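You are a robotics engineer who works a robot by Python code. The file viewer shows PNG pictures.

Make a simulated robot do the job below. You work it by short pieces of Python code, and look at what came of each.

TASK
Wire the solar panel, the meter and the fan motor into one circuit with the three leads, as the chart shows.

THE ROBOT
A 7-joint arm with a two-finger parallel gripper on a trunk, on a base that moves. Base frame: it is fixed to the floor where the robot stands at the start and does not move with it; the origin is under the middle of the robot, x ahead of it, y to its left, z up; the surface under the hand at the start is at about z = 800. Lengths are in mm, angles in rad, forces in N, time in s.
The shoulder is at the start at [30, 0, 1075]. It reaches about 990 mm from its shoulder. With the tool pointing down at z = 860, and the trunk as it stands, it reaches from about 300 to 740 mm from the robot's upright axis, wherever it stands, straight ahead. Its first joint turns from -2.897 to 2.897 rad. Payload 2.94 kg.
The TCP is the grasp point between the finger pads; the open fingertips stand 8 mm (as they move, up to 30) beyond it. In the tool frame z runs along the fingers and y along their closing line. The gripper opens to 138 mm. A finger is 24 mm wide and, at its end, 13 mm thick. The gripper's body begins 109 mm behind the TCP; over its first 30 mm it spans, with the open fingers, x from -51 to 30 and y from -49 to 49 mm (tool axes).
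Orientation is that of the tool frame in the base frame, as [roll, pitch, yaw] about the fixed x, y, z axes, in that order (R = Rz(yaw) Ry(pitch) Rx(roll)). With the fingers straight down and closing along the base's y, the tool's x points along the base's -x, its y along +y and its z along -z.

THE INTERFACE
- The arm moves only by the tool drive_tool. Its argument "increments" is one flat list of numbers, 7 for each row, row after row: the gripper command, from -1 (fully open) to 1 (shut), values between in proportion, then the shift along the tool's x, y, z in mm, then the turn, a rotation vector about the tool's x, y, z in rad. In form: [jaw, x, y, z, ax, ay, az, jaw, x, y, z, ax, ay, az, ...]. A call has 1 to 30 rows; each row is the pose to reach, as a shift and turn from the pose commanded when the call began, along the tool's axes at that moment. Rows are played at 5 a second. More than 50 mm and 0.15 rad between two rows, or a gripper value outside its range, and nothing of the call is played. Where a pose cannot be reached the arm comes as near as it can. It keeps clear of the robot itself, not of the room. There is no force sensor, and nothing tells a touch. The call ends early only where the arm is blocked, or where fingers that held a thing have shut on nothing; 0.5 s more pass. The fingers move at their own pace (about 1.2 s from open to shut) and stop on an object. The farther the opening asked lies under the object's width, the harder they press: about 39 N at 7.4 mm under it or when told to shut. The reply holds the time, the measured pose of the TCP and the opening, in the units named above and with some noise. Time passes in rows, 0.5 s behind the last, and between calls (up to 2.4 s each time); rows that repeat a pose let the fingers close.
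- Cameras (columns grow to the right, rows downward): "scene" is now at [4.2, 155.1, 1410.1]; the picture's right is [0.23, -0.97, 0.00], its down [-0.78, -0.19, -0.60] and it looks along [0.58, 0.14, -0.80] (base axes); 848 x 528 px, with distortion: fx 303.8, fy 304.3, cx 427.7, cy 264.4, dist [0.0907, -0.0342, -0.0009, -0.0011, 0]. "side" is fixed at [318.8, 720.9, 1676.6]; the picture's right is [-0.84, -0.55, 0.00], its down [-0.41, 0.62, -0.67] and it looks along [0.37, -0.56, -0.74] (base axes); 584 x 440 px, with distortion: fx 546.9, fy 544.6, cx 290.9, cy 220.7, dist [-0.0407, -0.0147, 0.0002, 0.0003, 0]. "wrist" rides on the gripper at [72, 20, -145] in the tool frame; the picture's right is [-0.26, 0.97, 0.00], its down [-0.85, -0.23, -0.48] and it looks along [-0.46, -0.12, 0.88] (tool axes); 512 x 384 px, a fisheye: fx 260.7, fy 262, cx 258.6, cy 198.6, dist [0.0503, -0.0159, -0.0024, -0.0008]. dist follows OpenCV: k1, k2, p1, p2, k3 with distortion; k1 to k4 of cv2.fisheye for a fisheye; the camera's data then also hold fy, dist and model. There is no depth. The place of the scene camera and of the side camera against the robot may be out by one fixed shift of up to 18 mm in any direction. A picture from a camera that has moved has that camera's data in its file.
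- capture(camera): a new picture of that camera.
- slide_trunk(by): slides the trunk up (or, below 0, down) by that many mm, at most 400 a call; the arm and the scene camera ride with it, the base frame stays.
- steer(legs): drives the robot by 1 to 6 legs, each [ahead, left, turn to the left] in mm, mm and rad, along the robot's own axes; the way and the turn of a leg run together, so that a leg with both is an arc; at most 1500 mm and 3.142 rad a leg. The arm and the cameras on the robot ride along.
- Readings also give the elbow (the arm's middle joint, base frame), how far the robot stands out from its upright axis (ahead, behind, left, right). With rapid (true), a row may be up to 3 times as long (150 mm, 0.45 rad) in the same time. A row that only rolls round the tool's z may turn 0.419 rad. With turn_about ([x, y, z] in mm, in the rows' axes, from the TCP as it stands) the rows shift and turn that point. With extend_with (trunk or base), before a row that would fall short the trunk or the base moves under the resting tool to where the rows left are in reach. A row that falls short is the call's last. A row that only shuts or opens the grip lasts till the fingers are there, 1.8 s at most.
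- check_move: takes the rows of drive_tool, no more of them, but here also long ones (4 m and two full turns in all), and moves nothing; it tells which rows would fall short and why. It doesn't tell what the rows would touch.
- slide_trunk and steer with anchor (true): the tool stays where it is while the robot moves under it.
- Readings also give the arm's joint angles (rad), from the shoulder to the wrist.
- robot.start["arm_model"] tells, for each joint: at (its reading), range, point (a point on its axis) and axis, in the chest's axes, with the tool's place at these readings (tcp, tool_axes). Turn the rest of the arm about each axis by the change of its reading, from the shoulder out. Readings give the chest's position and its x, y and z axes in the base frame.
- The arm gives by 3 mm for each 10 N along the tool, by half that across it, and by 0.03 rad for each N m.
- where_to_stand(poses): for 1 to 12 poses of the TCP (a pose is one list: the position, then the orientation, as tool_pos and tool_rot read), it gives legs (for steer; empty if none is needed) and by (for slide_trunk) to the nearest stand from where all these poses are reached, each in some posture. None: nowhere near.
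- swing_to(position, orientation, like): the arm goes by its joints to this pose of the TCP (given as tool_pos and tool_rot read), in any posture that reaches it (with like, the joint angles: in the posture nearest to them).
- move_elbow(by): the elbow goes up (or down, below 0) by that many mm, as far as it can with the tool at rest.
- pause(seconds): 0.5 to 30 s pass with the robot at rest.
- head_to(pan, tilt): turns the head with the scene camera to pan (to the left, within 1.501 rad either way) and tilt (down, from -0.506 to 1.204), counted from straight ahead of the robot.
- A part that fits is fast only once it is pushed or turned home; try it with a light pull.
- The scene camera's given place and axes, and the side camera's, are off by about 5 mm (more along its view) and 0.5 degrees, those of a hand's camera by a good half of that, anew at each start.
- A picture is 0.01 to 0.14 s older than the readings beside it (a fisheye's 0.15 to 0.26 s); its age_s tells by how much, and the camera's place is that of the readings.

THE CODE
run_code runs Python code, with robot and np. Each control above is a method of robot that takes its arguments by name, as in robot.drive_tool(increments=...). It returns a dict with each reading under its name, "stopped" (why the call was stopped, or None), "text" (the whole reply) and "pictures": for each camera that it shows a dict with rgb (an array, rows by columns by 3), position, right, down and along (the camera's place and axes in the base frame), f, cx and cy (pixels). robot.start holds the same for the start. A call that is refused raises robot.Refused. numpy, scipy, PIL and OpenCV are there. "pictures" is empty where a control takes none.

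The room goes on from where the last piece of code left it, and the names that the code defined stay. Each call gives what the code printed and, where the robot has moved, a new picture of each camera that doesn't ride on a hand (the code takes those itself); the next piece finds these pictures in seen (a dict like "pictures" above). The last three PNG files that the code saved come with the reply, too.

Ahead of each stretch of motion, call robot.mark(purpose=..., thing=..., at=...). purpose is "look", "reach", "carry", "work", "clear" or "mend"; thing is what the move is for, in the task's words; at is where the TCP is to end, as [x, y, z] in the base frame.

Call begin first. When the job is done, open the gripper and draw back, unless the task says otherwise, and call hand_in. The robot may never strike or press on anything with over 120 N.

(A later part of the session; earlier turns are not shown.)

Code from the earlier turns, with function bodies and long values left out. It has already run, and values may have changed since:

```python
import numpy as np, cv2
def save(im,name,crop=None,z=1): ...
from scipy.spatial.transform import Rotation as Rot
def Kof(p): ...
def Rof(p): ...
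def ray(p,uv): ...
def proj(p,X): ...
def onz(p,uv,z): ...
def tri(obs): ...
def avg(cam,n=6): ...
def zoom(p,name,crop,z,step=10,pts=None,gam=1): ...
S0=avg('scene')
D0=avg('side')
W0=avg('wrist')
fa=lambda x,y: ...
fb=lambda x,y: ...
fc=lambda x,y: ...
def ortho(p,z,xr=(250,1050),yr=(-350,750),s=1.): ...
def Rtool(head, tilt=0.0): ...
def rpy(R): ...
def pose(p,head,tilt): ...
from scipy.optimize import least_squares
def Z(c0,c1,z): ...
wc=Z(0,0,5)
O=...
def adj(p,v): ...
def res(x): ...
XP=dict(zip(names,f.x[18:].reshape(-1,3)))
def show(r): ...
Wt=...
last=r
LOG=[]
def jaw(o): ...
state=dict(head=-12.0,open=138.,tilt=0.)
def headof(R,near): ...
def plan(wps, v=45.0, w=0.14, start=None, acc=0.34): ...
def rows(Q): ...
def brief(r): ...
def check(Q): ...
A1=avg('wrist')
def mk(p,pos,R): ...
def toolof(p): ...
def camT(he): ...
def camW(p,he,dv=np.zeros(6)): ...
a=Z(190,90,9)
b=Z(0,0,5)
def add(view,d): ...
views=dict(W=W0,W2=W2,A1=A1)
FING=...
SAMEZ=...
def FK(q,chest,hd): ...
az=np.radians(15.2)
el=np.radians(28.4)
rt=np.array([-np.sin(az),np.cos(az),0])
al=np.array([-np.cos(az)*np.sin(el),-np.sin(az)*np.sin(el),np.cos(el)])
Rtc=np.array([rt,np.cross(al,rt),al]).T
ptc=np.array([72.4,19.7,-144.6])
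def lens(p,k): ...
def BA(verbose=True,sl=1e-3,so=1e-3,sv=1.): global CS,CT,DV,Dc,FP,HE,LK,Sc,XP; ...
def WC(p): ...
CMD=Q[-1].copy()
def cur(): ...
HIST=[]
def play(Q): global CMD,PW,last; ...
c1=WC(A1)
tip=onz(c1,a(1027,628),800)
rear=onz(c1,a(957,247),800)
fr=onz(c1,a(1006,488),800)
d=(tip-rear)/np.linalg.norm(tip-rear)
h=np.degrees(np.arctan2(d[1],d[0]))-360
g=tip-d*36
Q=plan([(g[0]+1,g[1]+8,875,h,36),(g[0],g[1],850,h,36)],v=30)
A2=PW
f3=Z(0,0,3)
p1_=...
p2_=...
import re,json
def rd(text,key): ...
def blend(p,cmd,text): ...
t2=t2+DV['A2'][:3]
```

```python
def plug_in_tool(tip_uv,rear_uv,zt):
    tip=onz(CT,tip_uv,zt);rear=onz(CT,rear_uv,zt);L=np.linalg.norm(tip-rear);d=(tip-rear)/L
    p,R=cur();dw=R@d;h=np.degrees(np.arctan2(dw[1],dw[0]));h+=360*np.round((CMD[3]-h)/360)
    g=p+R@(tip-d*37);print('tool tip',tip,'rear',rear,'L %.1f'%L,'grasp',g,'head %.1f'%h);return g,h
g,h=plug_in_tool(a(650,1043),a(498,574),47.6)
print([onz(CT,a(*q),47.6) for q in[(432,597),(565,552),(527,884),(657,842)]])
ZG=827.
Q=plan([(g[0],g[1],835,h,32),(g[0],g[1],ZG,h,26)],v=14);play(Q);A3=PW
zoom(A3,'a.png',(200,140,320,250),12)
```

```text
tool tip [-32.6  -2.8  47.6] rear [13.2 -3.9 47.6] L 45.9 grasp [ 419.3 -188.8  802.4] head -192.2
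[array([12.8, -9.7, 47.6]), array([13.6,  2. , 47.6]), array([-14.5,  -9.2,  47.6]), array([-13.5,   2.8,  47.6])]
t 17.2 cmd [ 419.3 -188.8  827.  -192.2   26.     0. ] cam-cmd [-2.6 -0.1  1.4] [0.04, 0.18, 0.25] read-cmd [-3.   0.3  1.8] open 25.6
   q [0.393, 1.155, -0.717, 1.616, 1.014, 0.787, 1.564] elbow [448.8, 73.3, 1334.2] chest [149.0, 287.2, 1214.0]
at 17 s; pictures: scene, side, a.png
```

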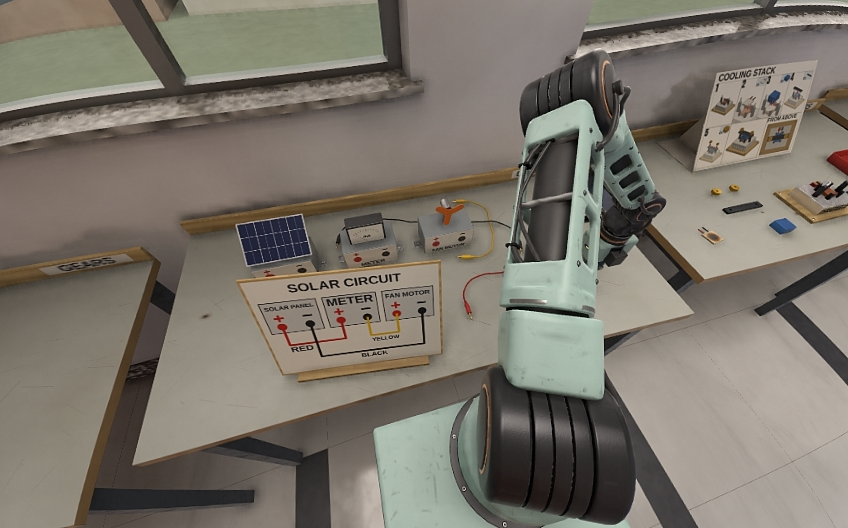

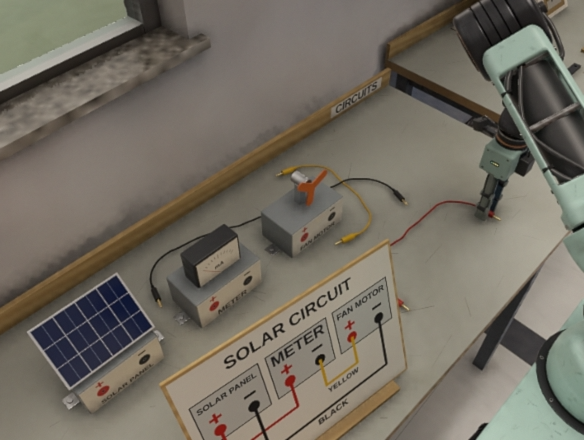

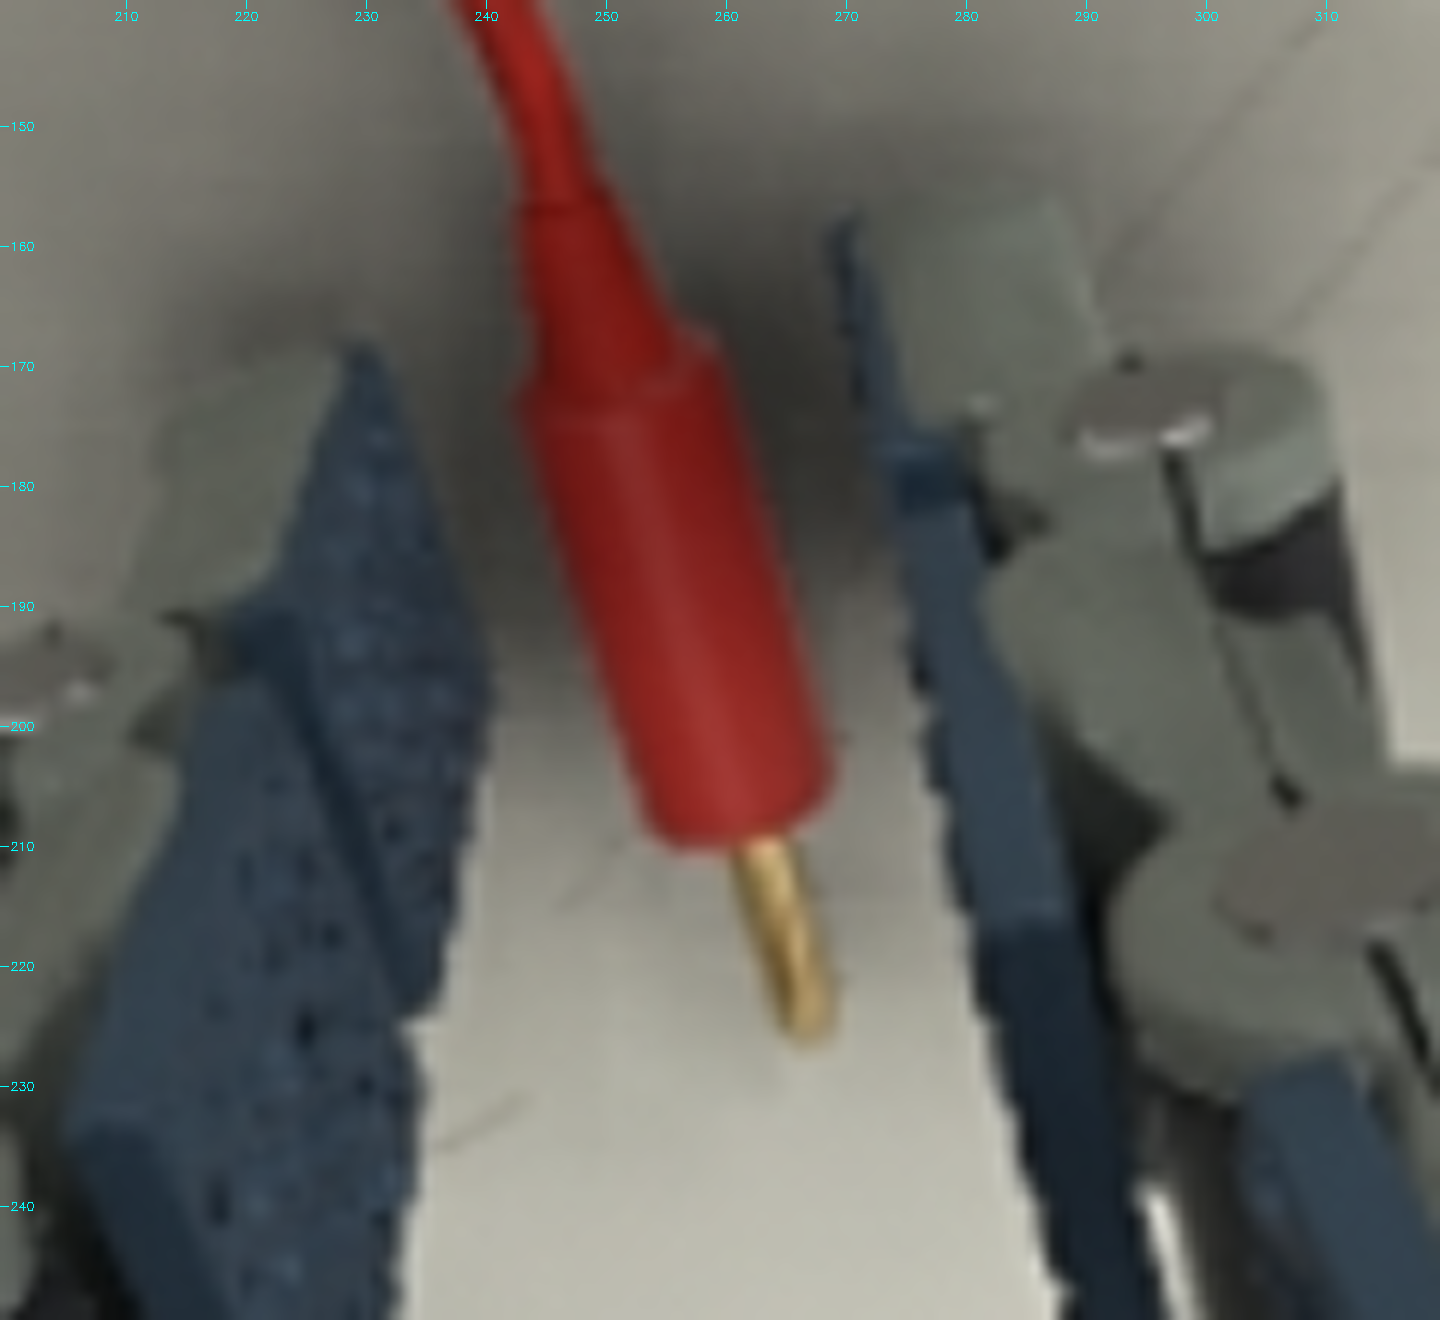

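```python
z12=Z(200,140,12)
plug_in_tool(z12(812,1049),z12(618,378),24.6)
print([onz(CT,z12(*q),24.6) for q in[(514,410),(718,345),(645,828),(836,775)]])
def grip(o): 
    q=CMD.copy();q[4]=o;return play(np.array([q]))
grip(0);A4=PW
zoom(A4,'a.png',(200,140,320,250),12)
```

```text
tool tip [-38.7  -0.4  24.6] rear [ 7.4 -0.2 24.6] L 46.1 grasp [ 417.7 -188.3  802.4] head -192.5
[array([ 7.1, -6.3, 24.6]), array([ 7.9,  5.7, 24.6]), array([-20.7,  -6.3,  24.6]), array([-20.1,   5.6,  24.6])]
t 18.2 cmd [ 419.3 -188.8  827.  -192.2    0.     0. ] cam-cmd [-2.3  0.9  1. ] [0.04, -0.02, 0.22] read-cmd [-1.8  0.8  0.7] open 11.8
   q [0.393, 1.155, -0.714, 1.62, 1.018, 0.78, 1.559] elbow [448.8, 73.3, 1334.2] chest [149.1, 286.9, 1213.9]
at 18 s; pictures: scene, side, a.png
```

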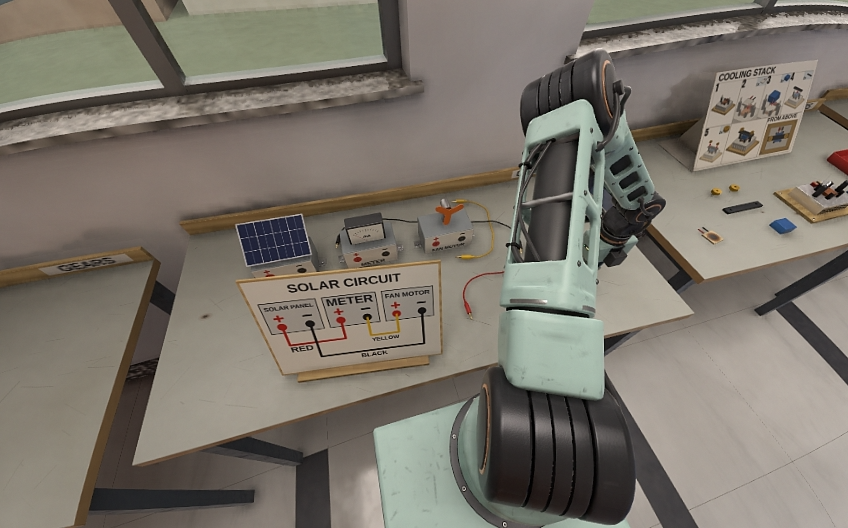

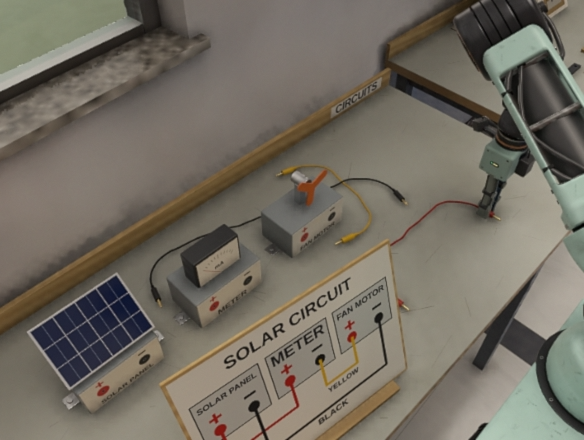

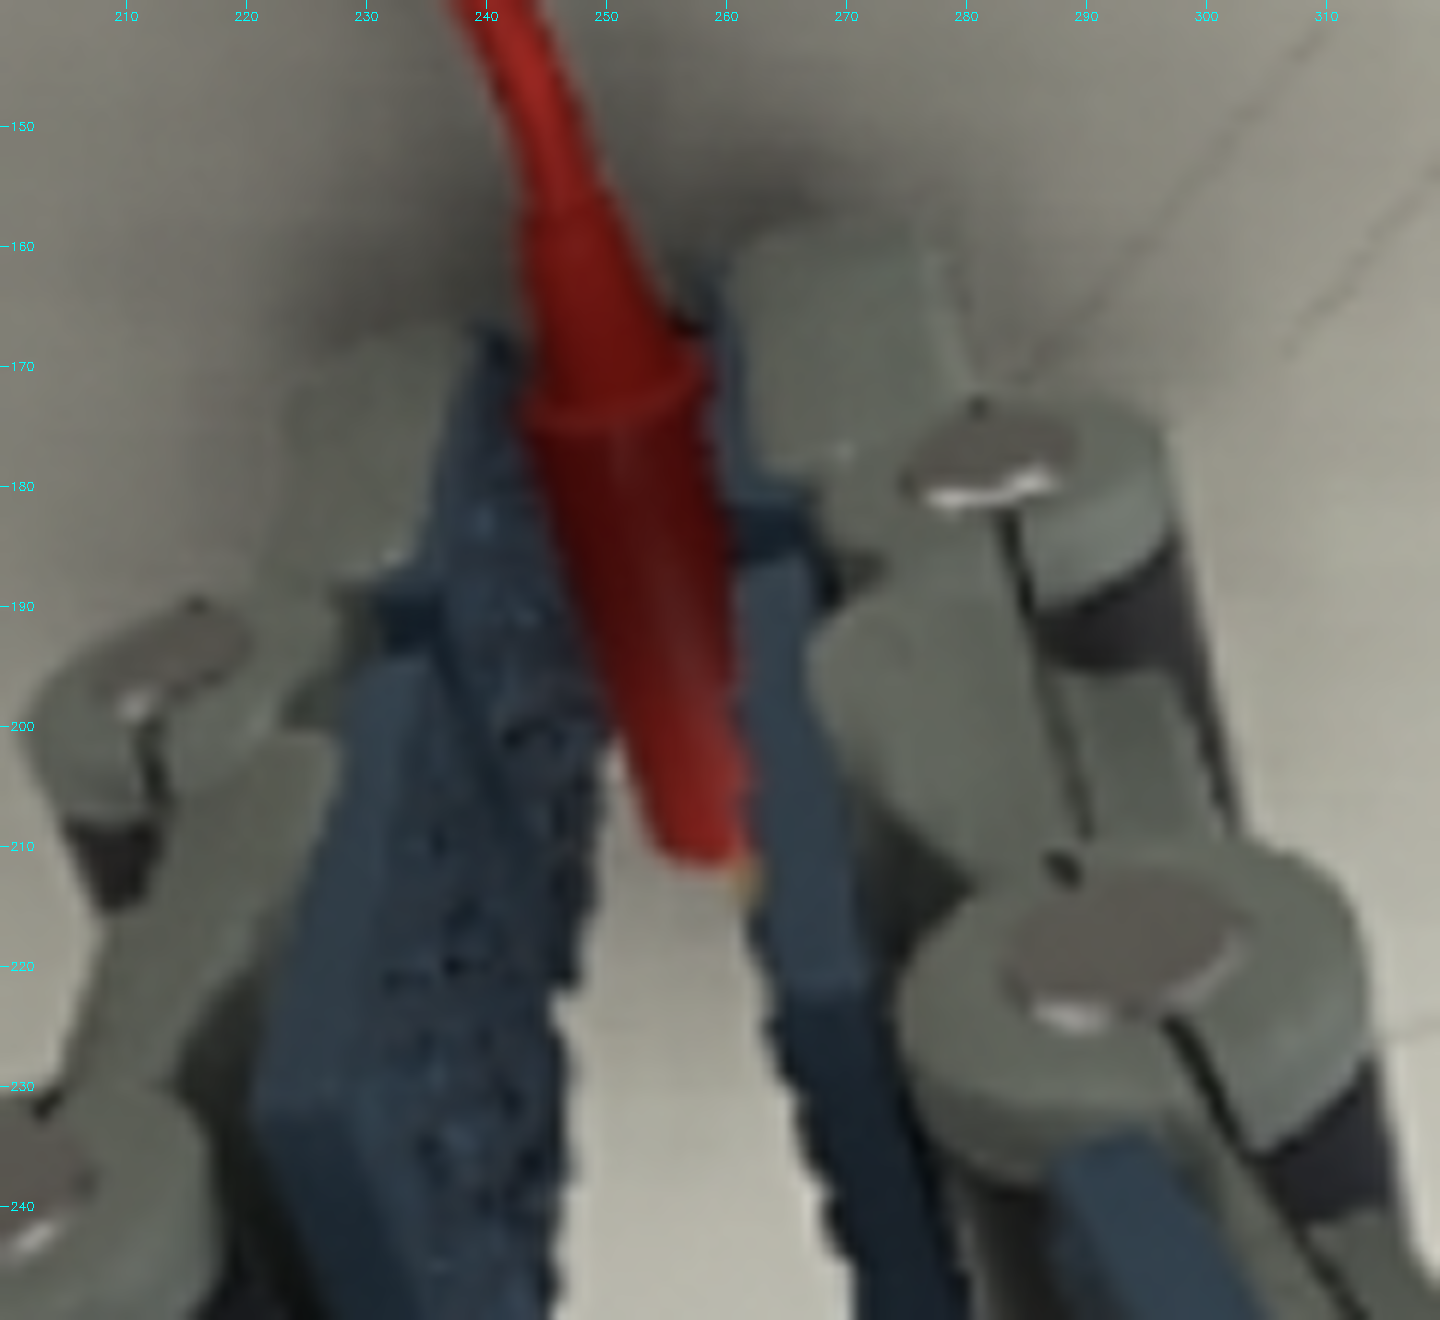

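```python
pl=[(884,322),(865,262),(815,210),(750,170),(690,158),(630,170),(500,215),(390,252),(330,292),(230,323),(175,365),(148,420),(143,490),(158,548)]
PP=np.array([onz(CS['A1'],f3(*q),799) for q in pl]);print('red len',np.linalg.norm(np.diff(PP,axis=0),axis=1).sum())
print('chart base',onz(CS['A1'],b(80,1026),806),onz(CS['A1'],b(0,1036),806))
Sn=avg('scene');print('sill',tri([(Sn,(424,84)),(D0,(209,38))]))
def boxpts(lo,hi,n=5): return np.array(np.meshgrid(*[np.linspace(l,h_,n) for l,h_ in zip(lo,hi)])).reshape(3,-1).T
HAND=np.vstack([boxpts((-14,-42,-60),(14,42,-5)),boxpts((-12,-30,-5),(12,30,30)),boxpts((-30,-49,-200),(30,49,-109)),boxpts((-52,-25,-190),(-30,25,-125)),boxpts((55,0,-182),(102,45,-132)),boxpts((-45,-45,-320),(45,45,-200))])
cA,cB,cC=XP['cTR'],XP['cTL'],XP['cBR']
e1=(cB-cA)/np.linalg.norm(cB-cA);e2=(cC-cA);e2-=e1*(e1@e2);l2=np.linalg.norm(e2);e2/=l2;e3=np.cross(e1,e2)
def dbox(P,o,E,lo,hi):
    c=(P-o)@E;return np.linalg.norm(np.maximum(0,np.maximum(np.array(lo)-c,c-np.array(hi))),axis=1).min()
HD=-12.1;fw=np.array([np.cos(np.radians(HD)),np.sin(np.radians(HD)),0]);lf=np.array([-fw[1],fw[0],0]);up=np.array([0,0,1.]);EB=np.array([fw,lf,up]).T
def clear(Q,plug=True):
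    out={}
    for q in Q:
        H=np.vstack([HAND,[[-40,0,25]]]) if plug else HAND
        P=q[:3]+H@Rtool(q[3],q[5]).T
        d={'chart':dbox(P,cA,np.array([e1,e2,e3]).T,(0,0,-4),(np.linalg.norm(cB-cA),l2,4))}
        for k,ex in dict(fan=((18,-45,30),(75,45,135)),met=((24,-47,30),(70,47,102)),sol=((10,-82,36),(95,82,45))).items():
            o=(XP[k+'+']+XP[k+'-'])/2;d[k]=min(dbox(P,o,EB,(0,-75,-40),(90,75,36)),dbox(P,o,EB,*ex))
        for k in d: out[k]=min(out.get(k,1e9),round(d[k]))
    print('clear',out)
Q=plan([(430,-170,880,-180,0),(560,0,1090,-115,0),(745,200,1245,-55,0)],v=40);check(Q);clear(Q)
Q2=plan([(745,340,1170,-45,0),(735,450,1030,-35,0),(728,510,905,-12.1,0)],v=35,start=Q[-1]);clear(Q2)
```

```text
red len 401.9628848300691
chart base [518.1 225.2 806. ] [537.  274.1 806. ]
sill (array([ 952.1,   26.4, 1156.1]), array([0.1, 0.1]))
20 every row is in reach
clear {'chart': 173, 'fan': 136, 'met': 255, 'sol': 396}
clear {'chart': 18, 'fan': 251, 'met': 102, 'sol': 12}
at 18 s; pictures: scene, side
```

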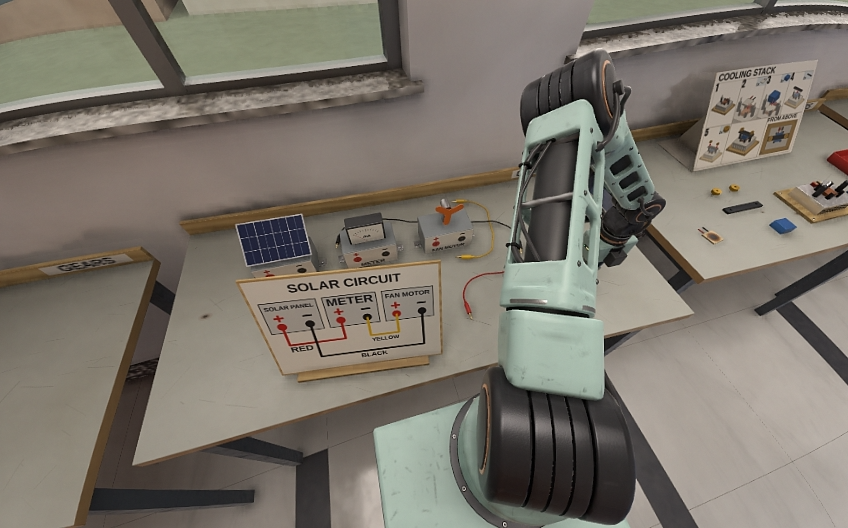

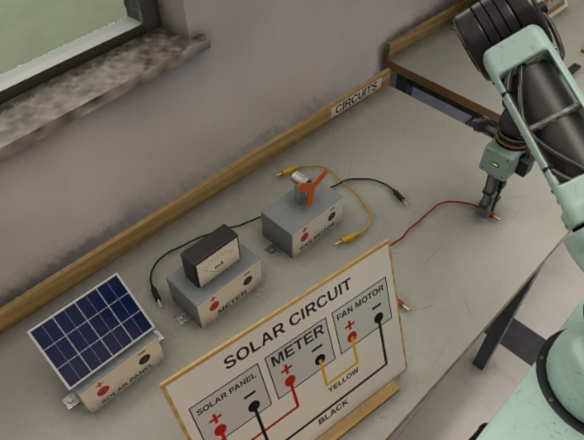

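```python
robot.mark(purpose='carry',thing='red lead',at=[740,573,860])
Q=plan([(430,-170,880,-180,0),(560,-10,1080,-115,0),(745,175,1215,-55,0)],v=40);play(Q);A5=PW
A5d=avg('side');A5s=avg('scene')
zoom(A5,'a.png',(200,140,320,250),12)
save(A5['rgb'],'b.png',None,2)
u=proj(Dc,CMD[:3]).astype(int);zoom(A5d,'c.png',(u[0]-50,max(0,u[1]-50),u[0]+50,u[1]+50),10)
```

```text
t 22.7 cmd [ 745.  175. 1215.  -55.    0.    0.] cam-cmd [-0.1 -1.8 -0.6] [-0.03, 0.24, 0.15] read-cmd [-0.  -1.   0.5] open 11.8
   q [-0.29, 0.618, -0.478, 1.114, 0.269, 1.475, 0.613] elbow [416.4, 287.0, 1490.5] chest [149.1, 286.8, 1213.6]
at 23 s; pictures: scene, side, a.png, b.png, c.png
```

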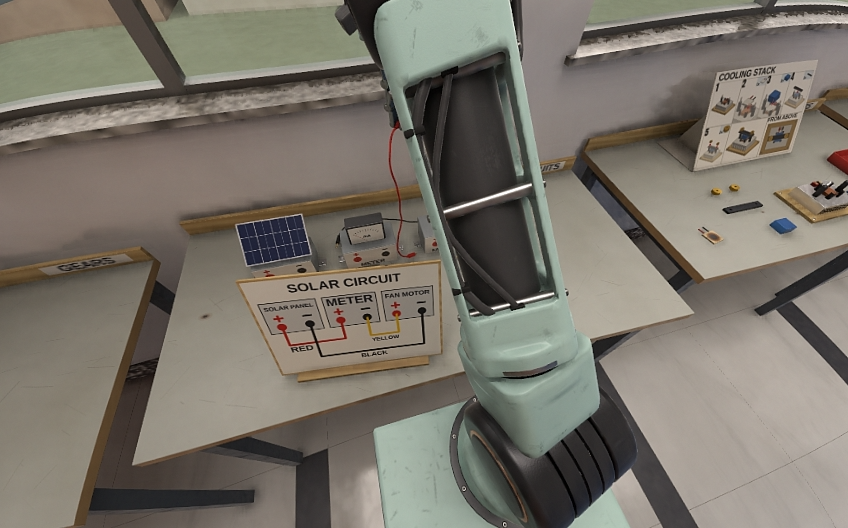

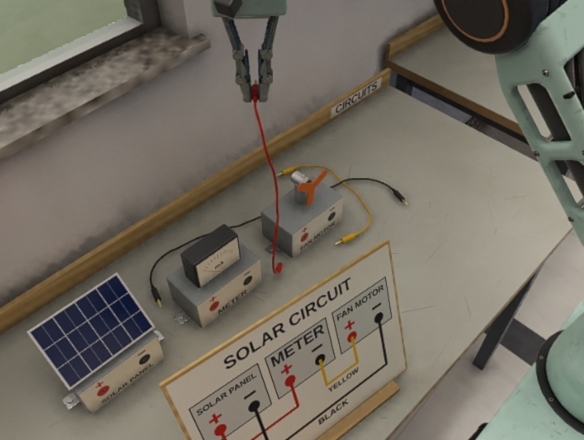

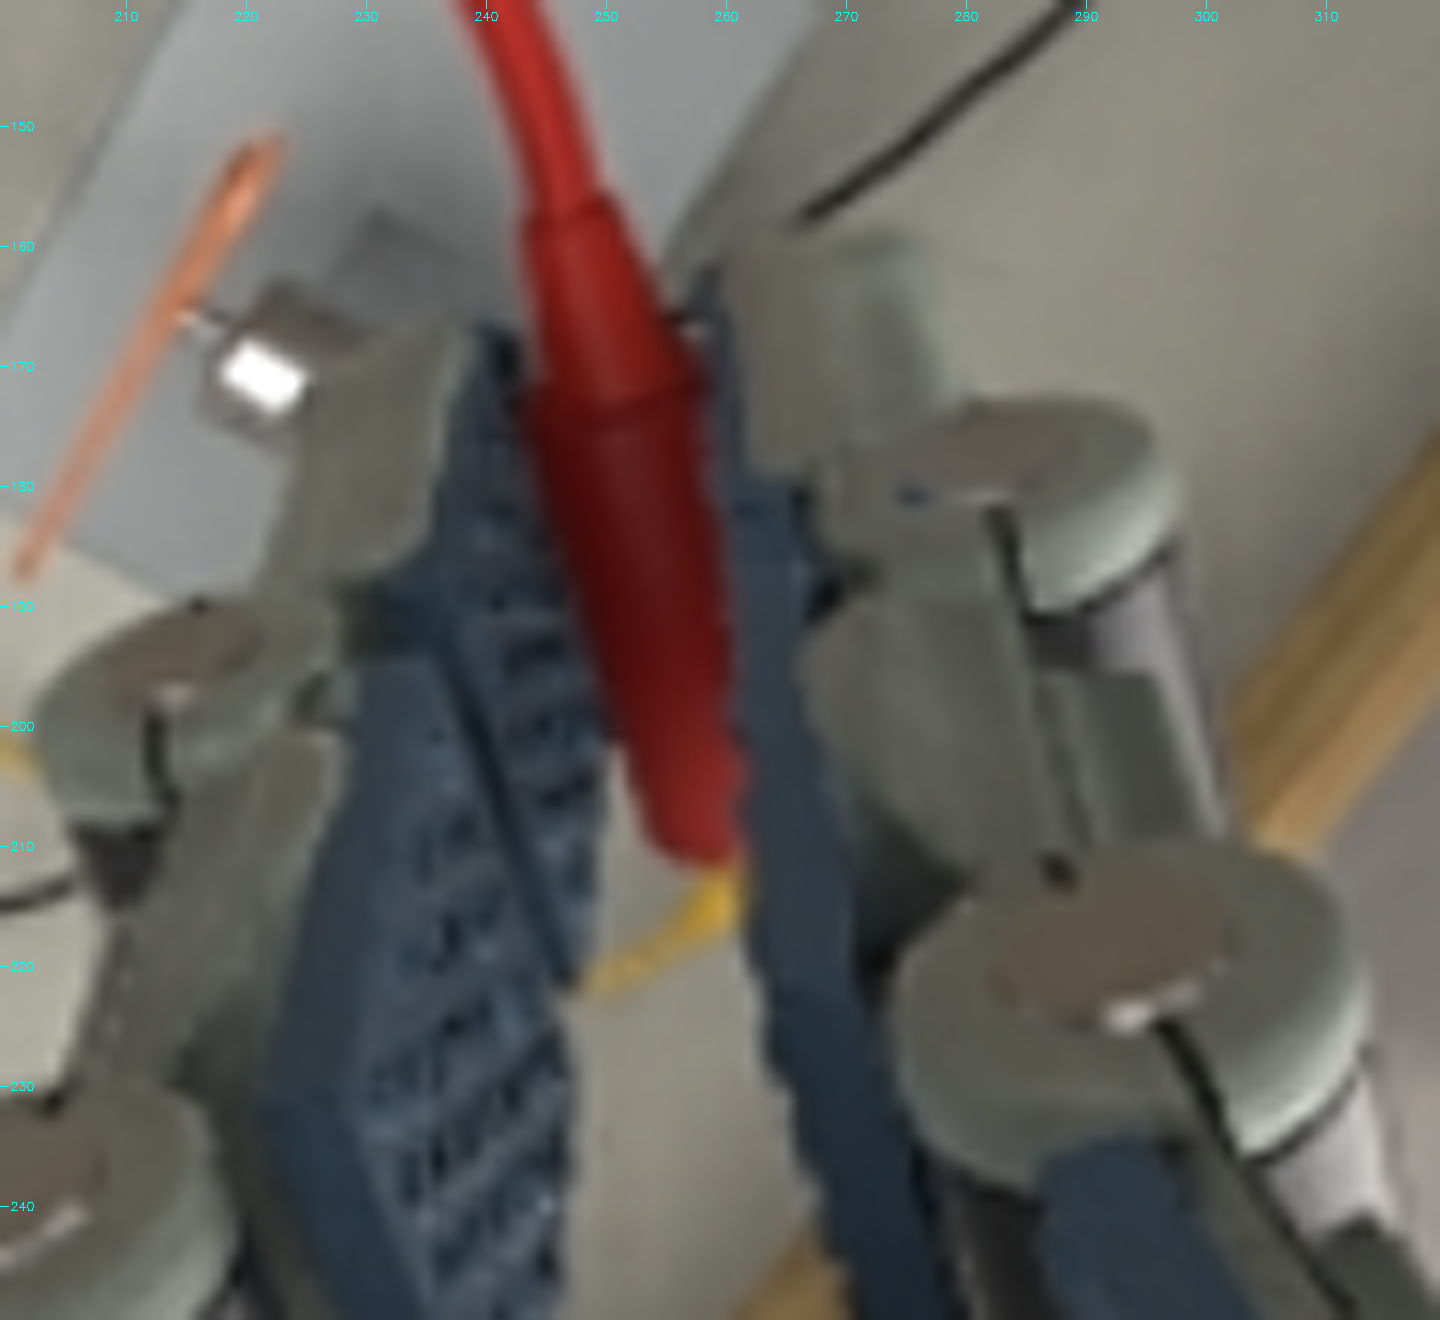

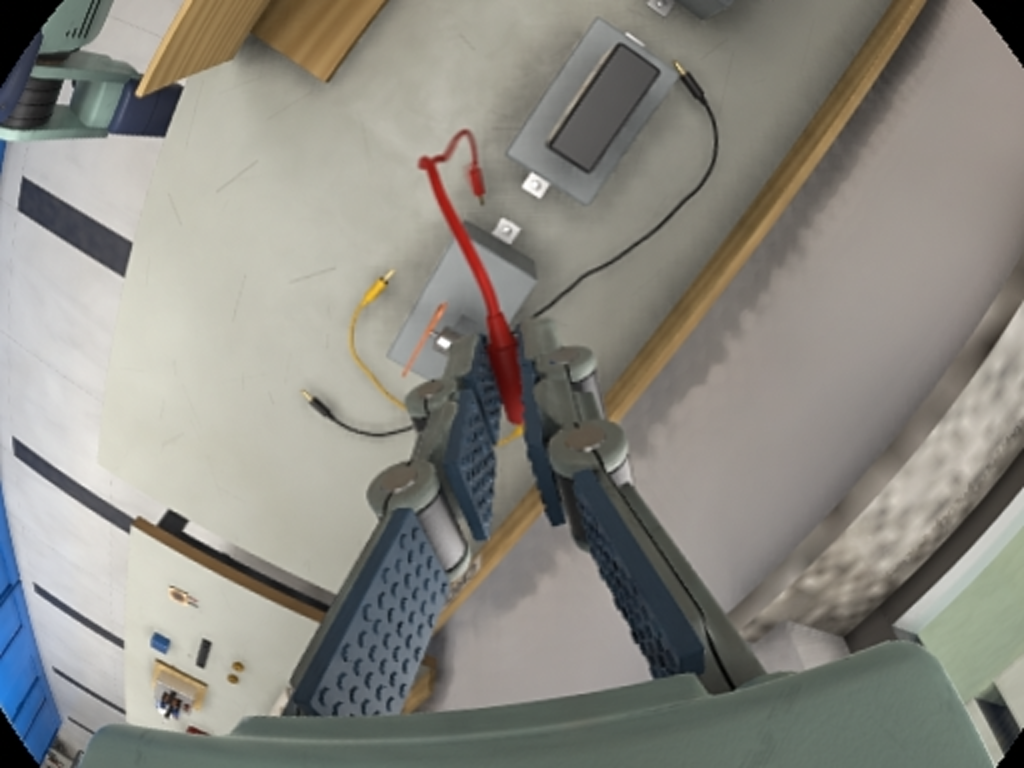

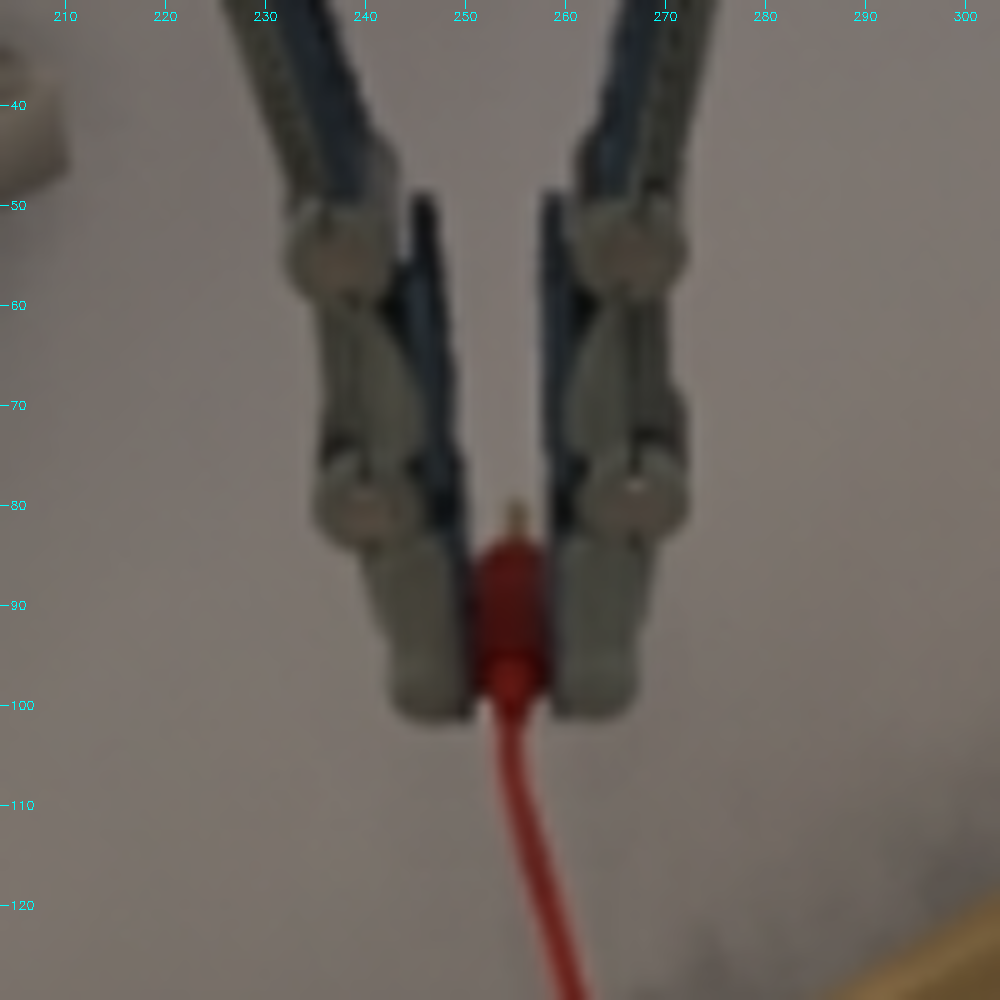

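```python
zc=Z(u[0]-50,max(0,u[1]-50),10)
p,R=cur()
def camInTool(cam,p,R): return mk(cam,R.T@(cam['position']-p),R.T@Rof(cam))
Dt=camInTool(Dc,p,R)
print('fingertip pred',proj(Dt,[[11.7,0,29.3]]),'obs',zc(513,721))
for z in(22,24,26): print(z,proj(Dt,[[-39.3,0,z]]))
print('pin obs',zc(517,497))
print('fingertip from wrist', [onz(CT,z12(487,325),z) for z in (28,29,30)])
zoom(A5d,'a.png',(240,220,320,300),10);zoom(A5s,'b.png',(370,210,450,280),10);zoom(A5,'c.png',(170,0,370,200),7)
```

```text
fingertip pred [254.9 101.7] obs (np.float64(254.85), np.float64(101.65))
22 [255.2  78. ]
24 [255.2  79.1]
26 [255.3  80.3]
pin obs (np.float64(255.25), np.float64(79.25))
fingertip from wrist [array([11.1, -6.9, 28. ]), array([10.7, -7.1, 29. ]), array([10.4, -7.2, 30. ])]
at 23 s; pictures: a.png, b.png, c.png
```

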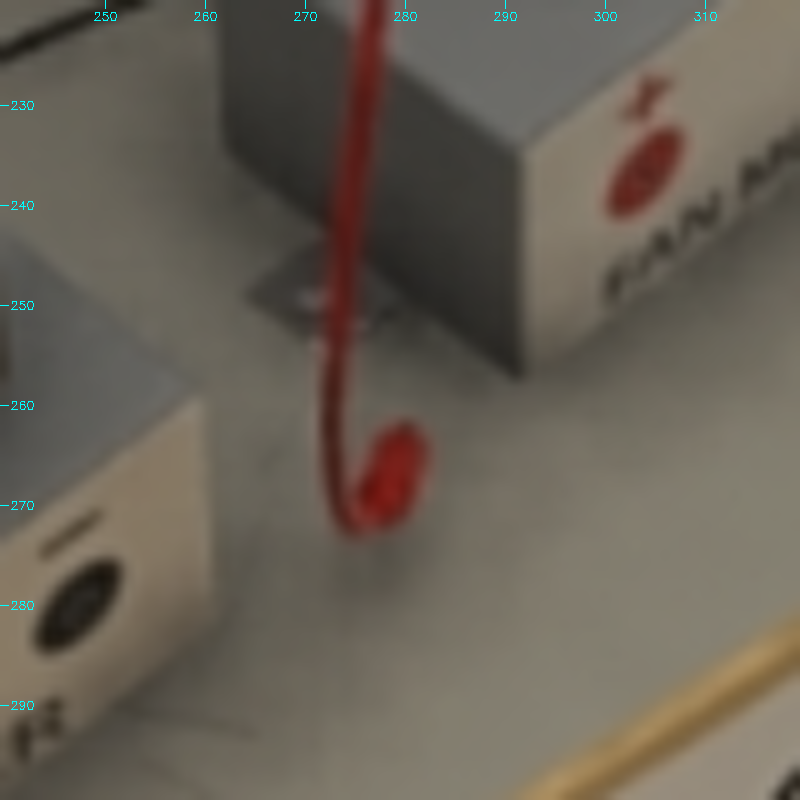

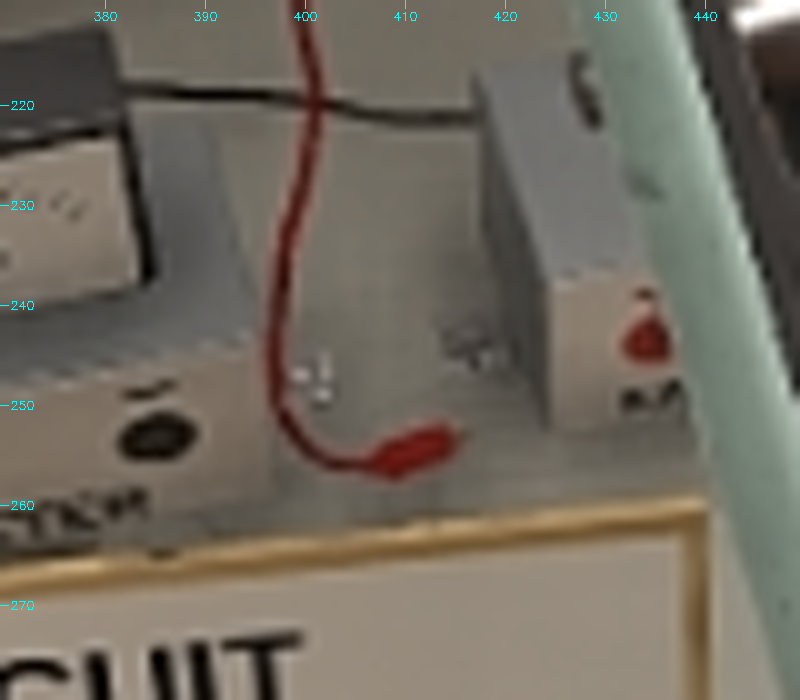

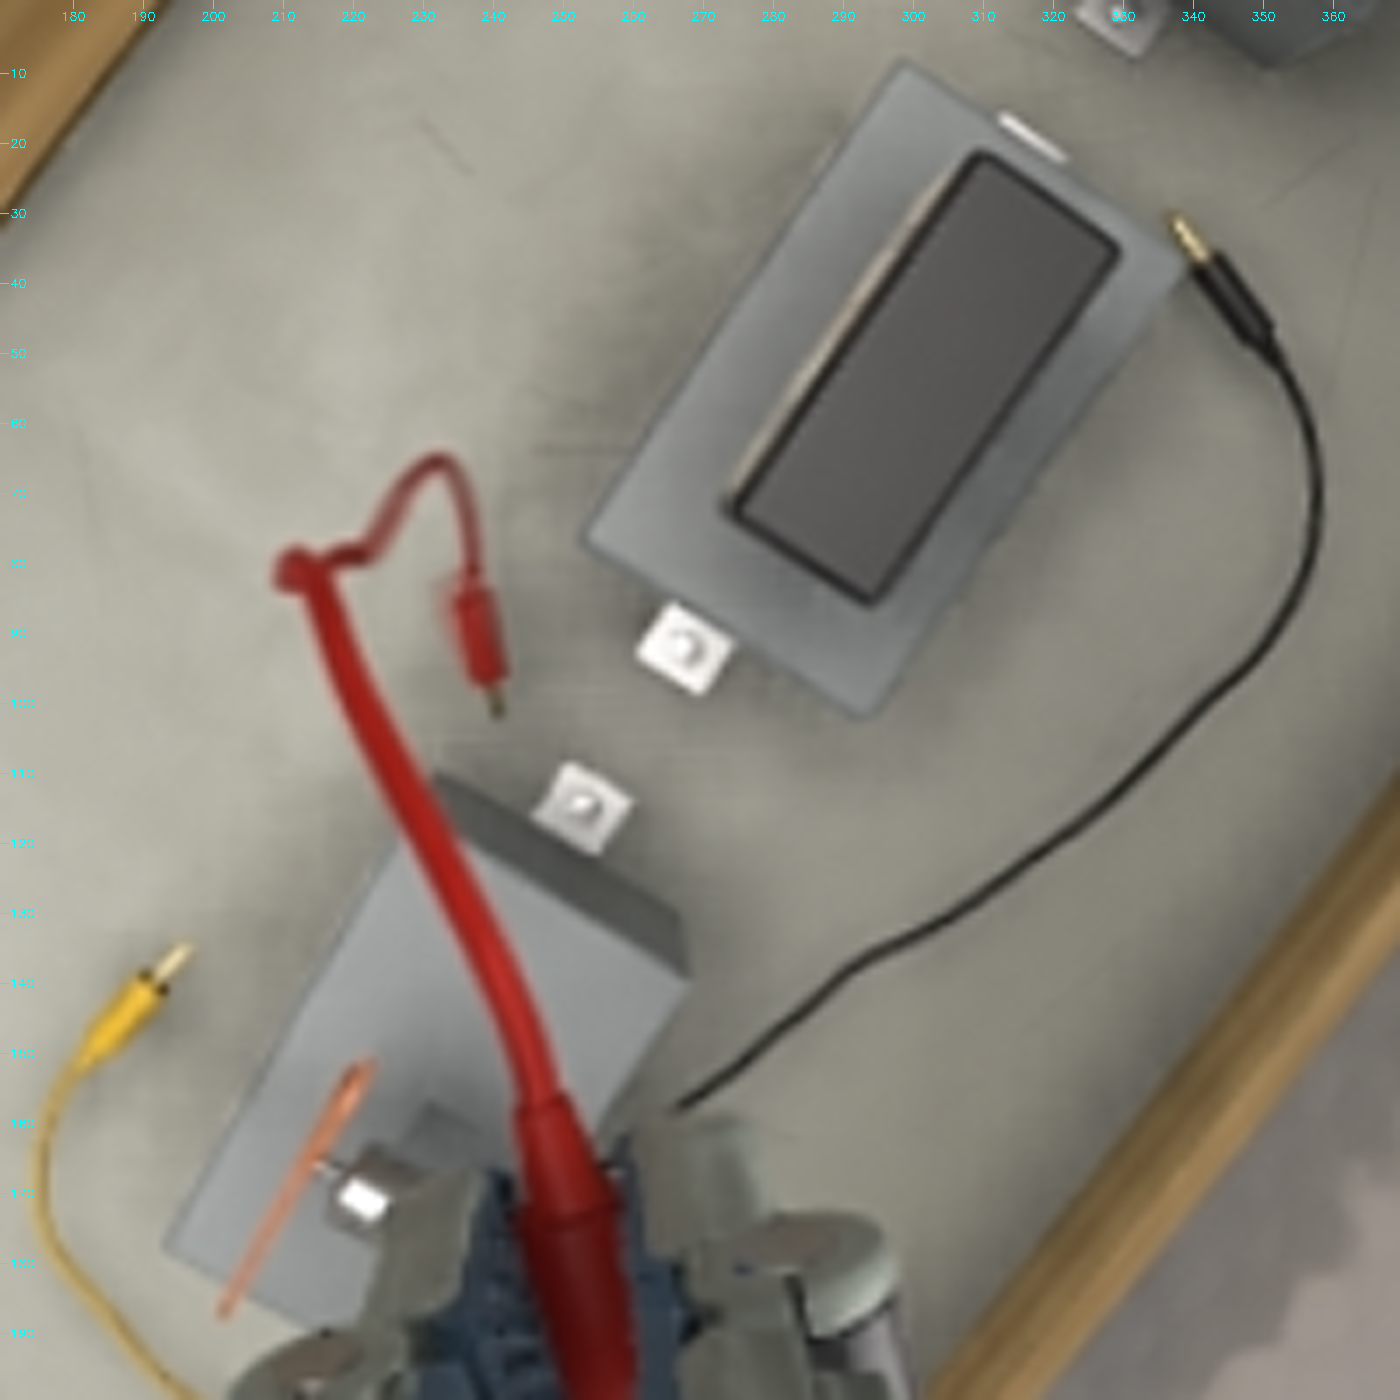

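```python
PIN=np.array([-39.3,-0.3,24.3])
Q=plan([(692,250,1215,-58,0),(688,330,1140,-58,0),(700,385,1030,-48,0),(708,425,925,-28,0)],v=35);clear(Q);check(Q)
play(Q);B1=PW;B1['text']=last['text'];B1d=avg('side')
zoom(B1,'a.png',(0,0,512,384),3,20,pts=proj(WC(B1),[XP[k] for k in('sol+','sol-','met+','met-')]))
```

```text
clear {'chart': 31, 'fan': 219, 'met': 46, 'sol': 40}
15 every row is in reach
t 26.7 cmd [708. 425. 925. -28.   0.   0.] cam-cmd [ 1.1 -0.8 -1.7] [-0.13, 0.05, -0.13] read-cmd [ 1.   0.3 -1.6] open 11.8
   q [-0.625, 0.841, -0.218, 1.576, 0.237, 0.752, 0.586] elbow [446.9, 393.5, 1425.6] chest [149.2, 286.9, 1213.6]
at 27 s; pictures: scene, side, a.png
```

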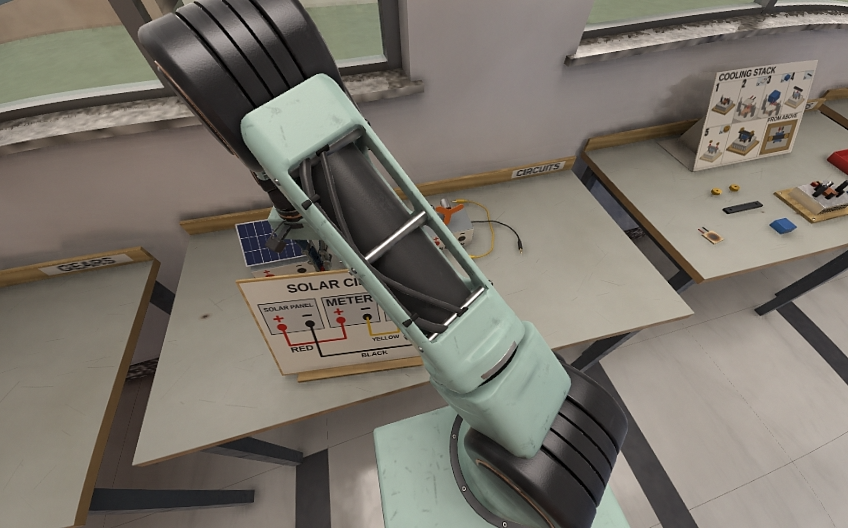

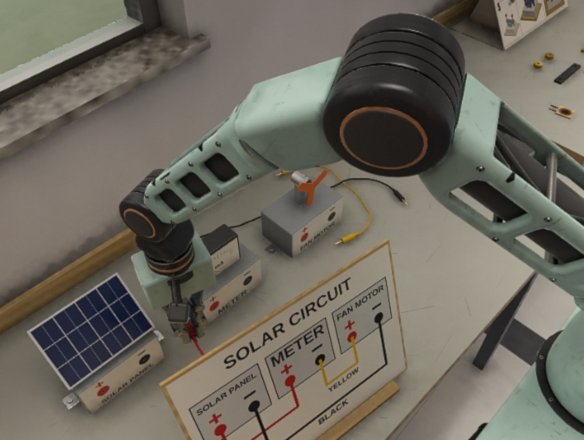

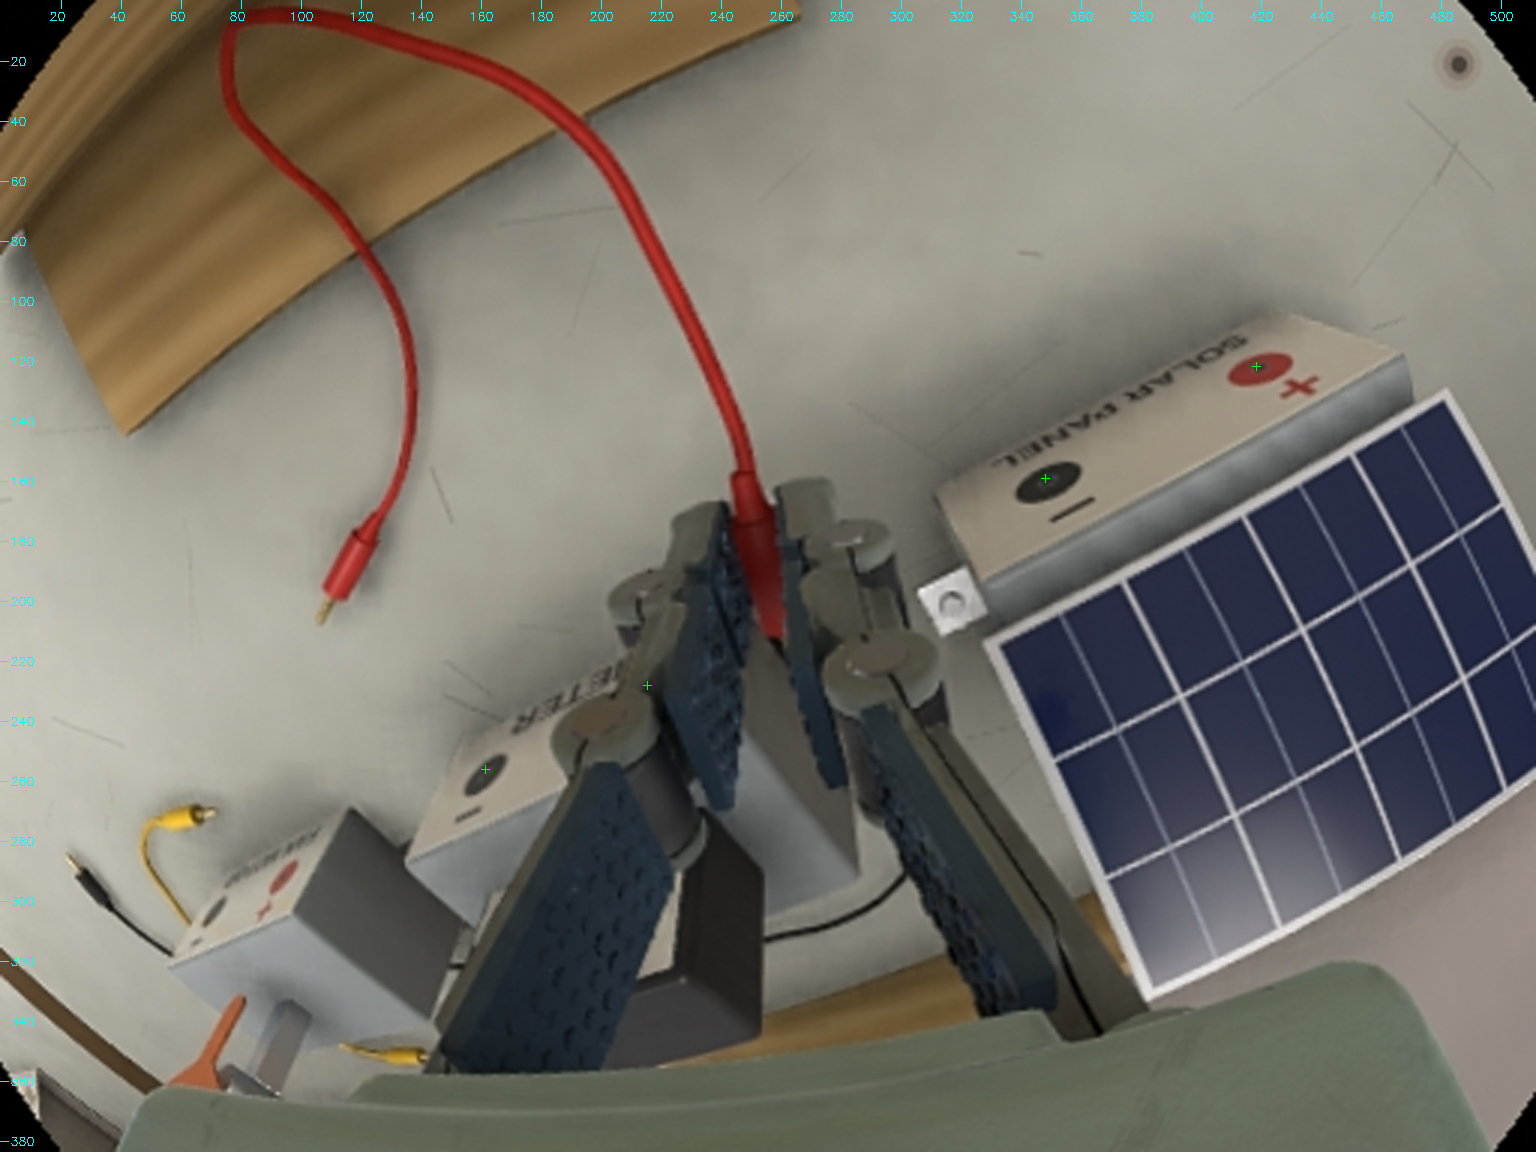

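```python
def tcp_for(sock,gap,head=HD,pin=None):
    pin=PIN if pin is None else pin
    R=Rtool(head);return sock+R[:,0]*gap-R@pin
t=tcp_for(XP['sol+']+[1,0,0],12);print(t)
Q=plan([(724,510,885,-20,0),(*t,HD,0)],v=30);clear(Q);check(Q)
play(Q);B2=PW;B2['text']=last['text'];B2d=avg('side')
zoom(B1,'a.png',(290,90,512,260),7)
zoom(B2,'b.png',(0,0,512,384),3,20,pts=proj(WC(B2),[XP[k] for k in('sol+','sol-','met+','met-')]))
zoom(B2,'c.png',(100,190,350,370),6)
```

```text
[739.8 573.3 859.9]
clear {'chart': 14, 'fan': 250, 'met': 50, 'sol': 10}
8 every row is in reach
t 28.7 cmd [739.8 573.3 859.9 -12.1   0.    0. ] cam-cmd [ 0.6 -1.8  0.4] [-0.15, -0.31, 0.19] read-cmd [ 0.2 -0.7  0. ] open 11.8
   q [-0.782, 1.154, -0.175, 1.126, 0.204, 0.874, 0.579] elbow [468.3, 462.2, 1332.4] chest [149.1, 286.6, 1214.4]
at 29 s; pictures: scene, side, a.png, b.png, c.png
```

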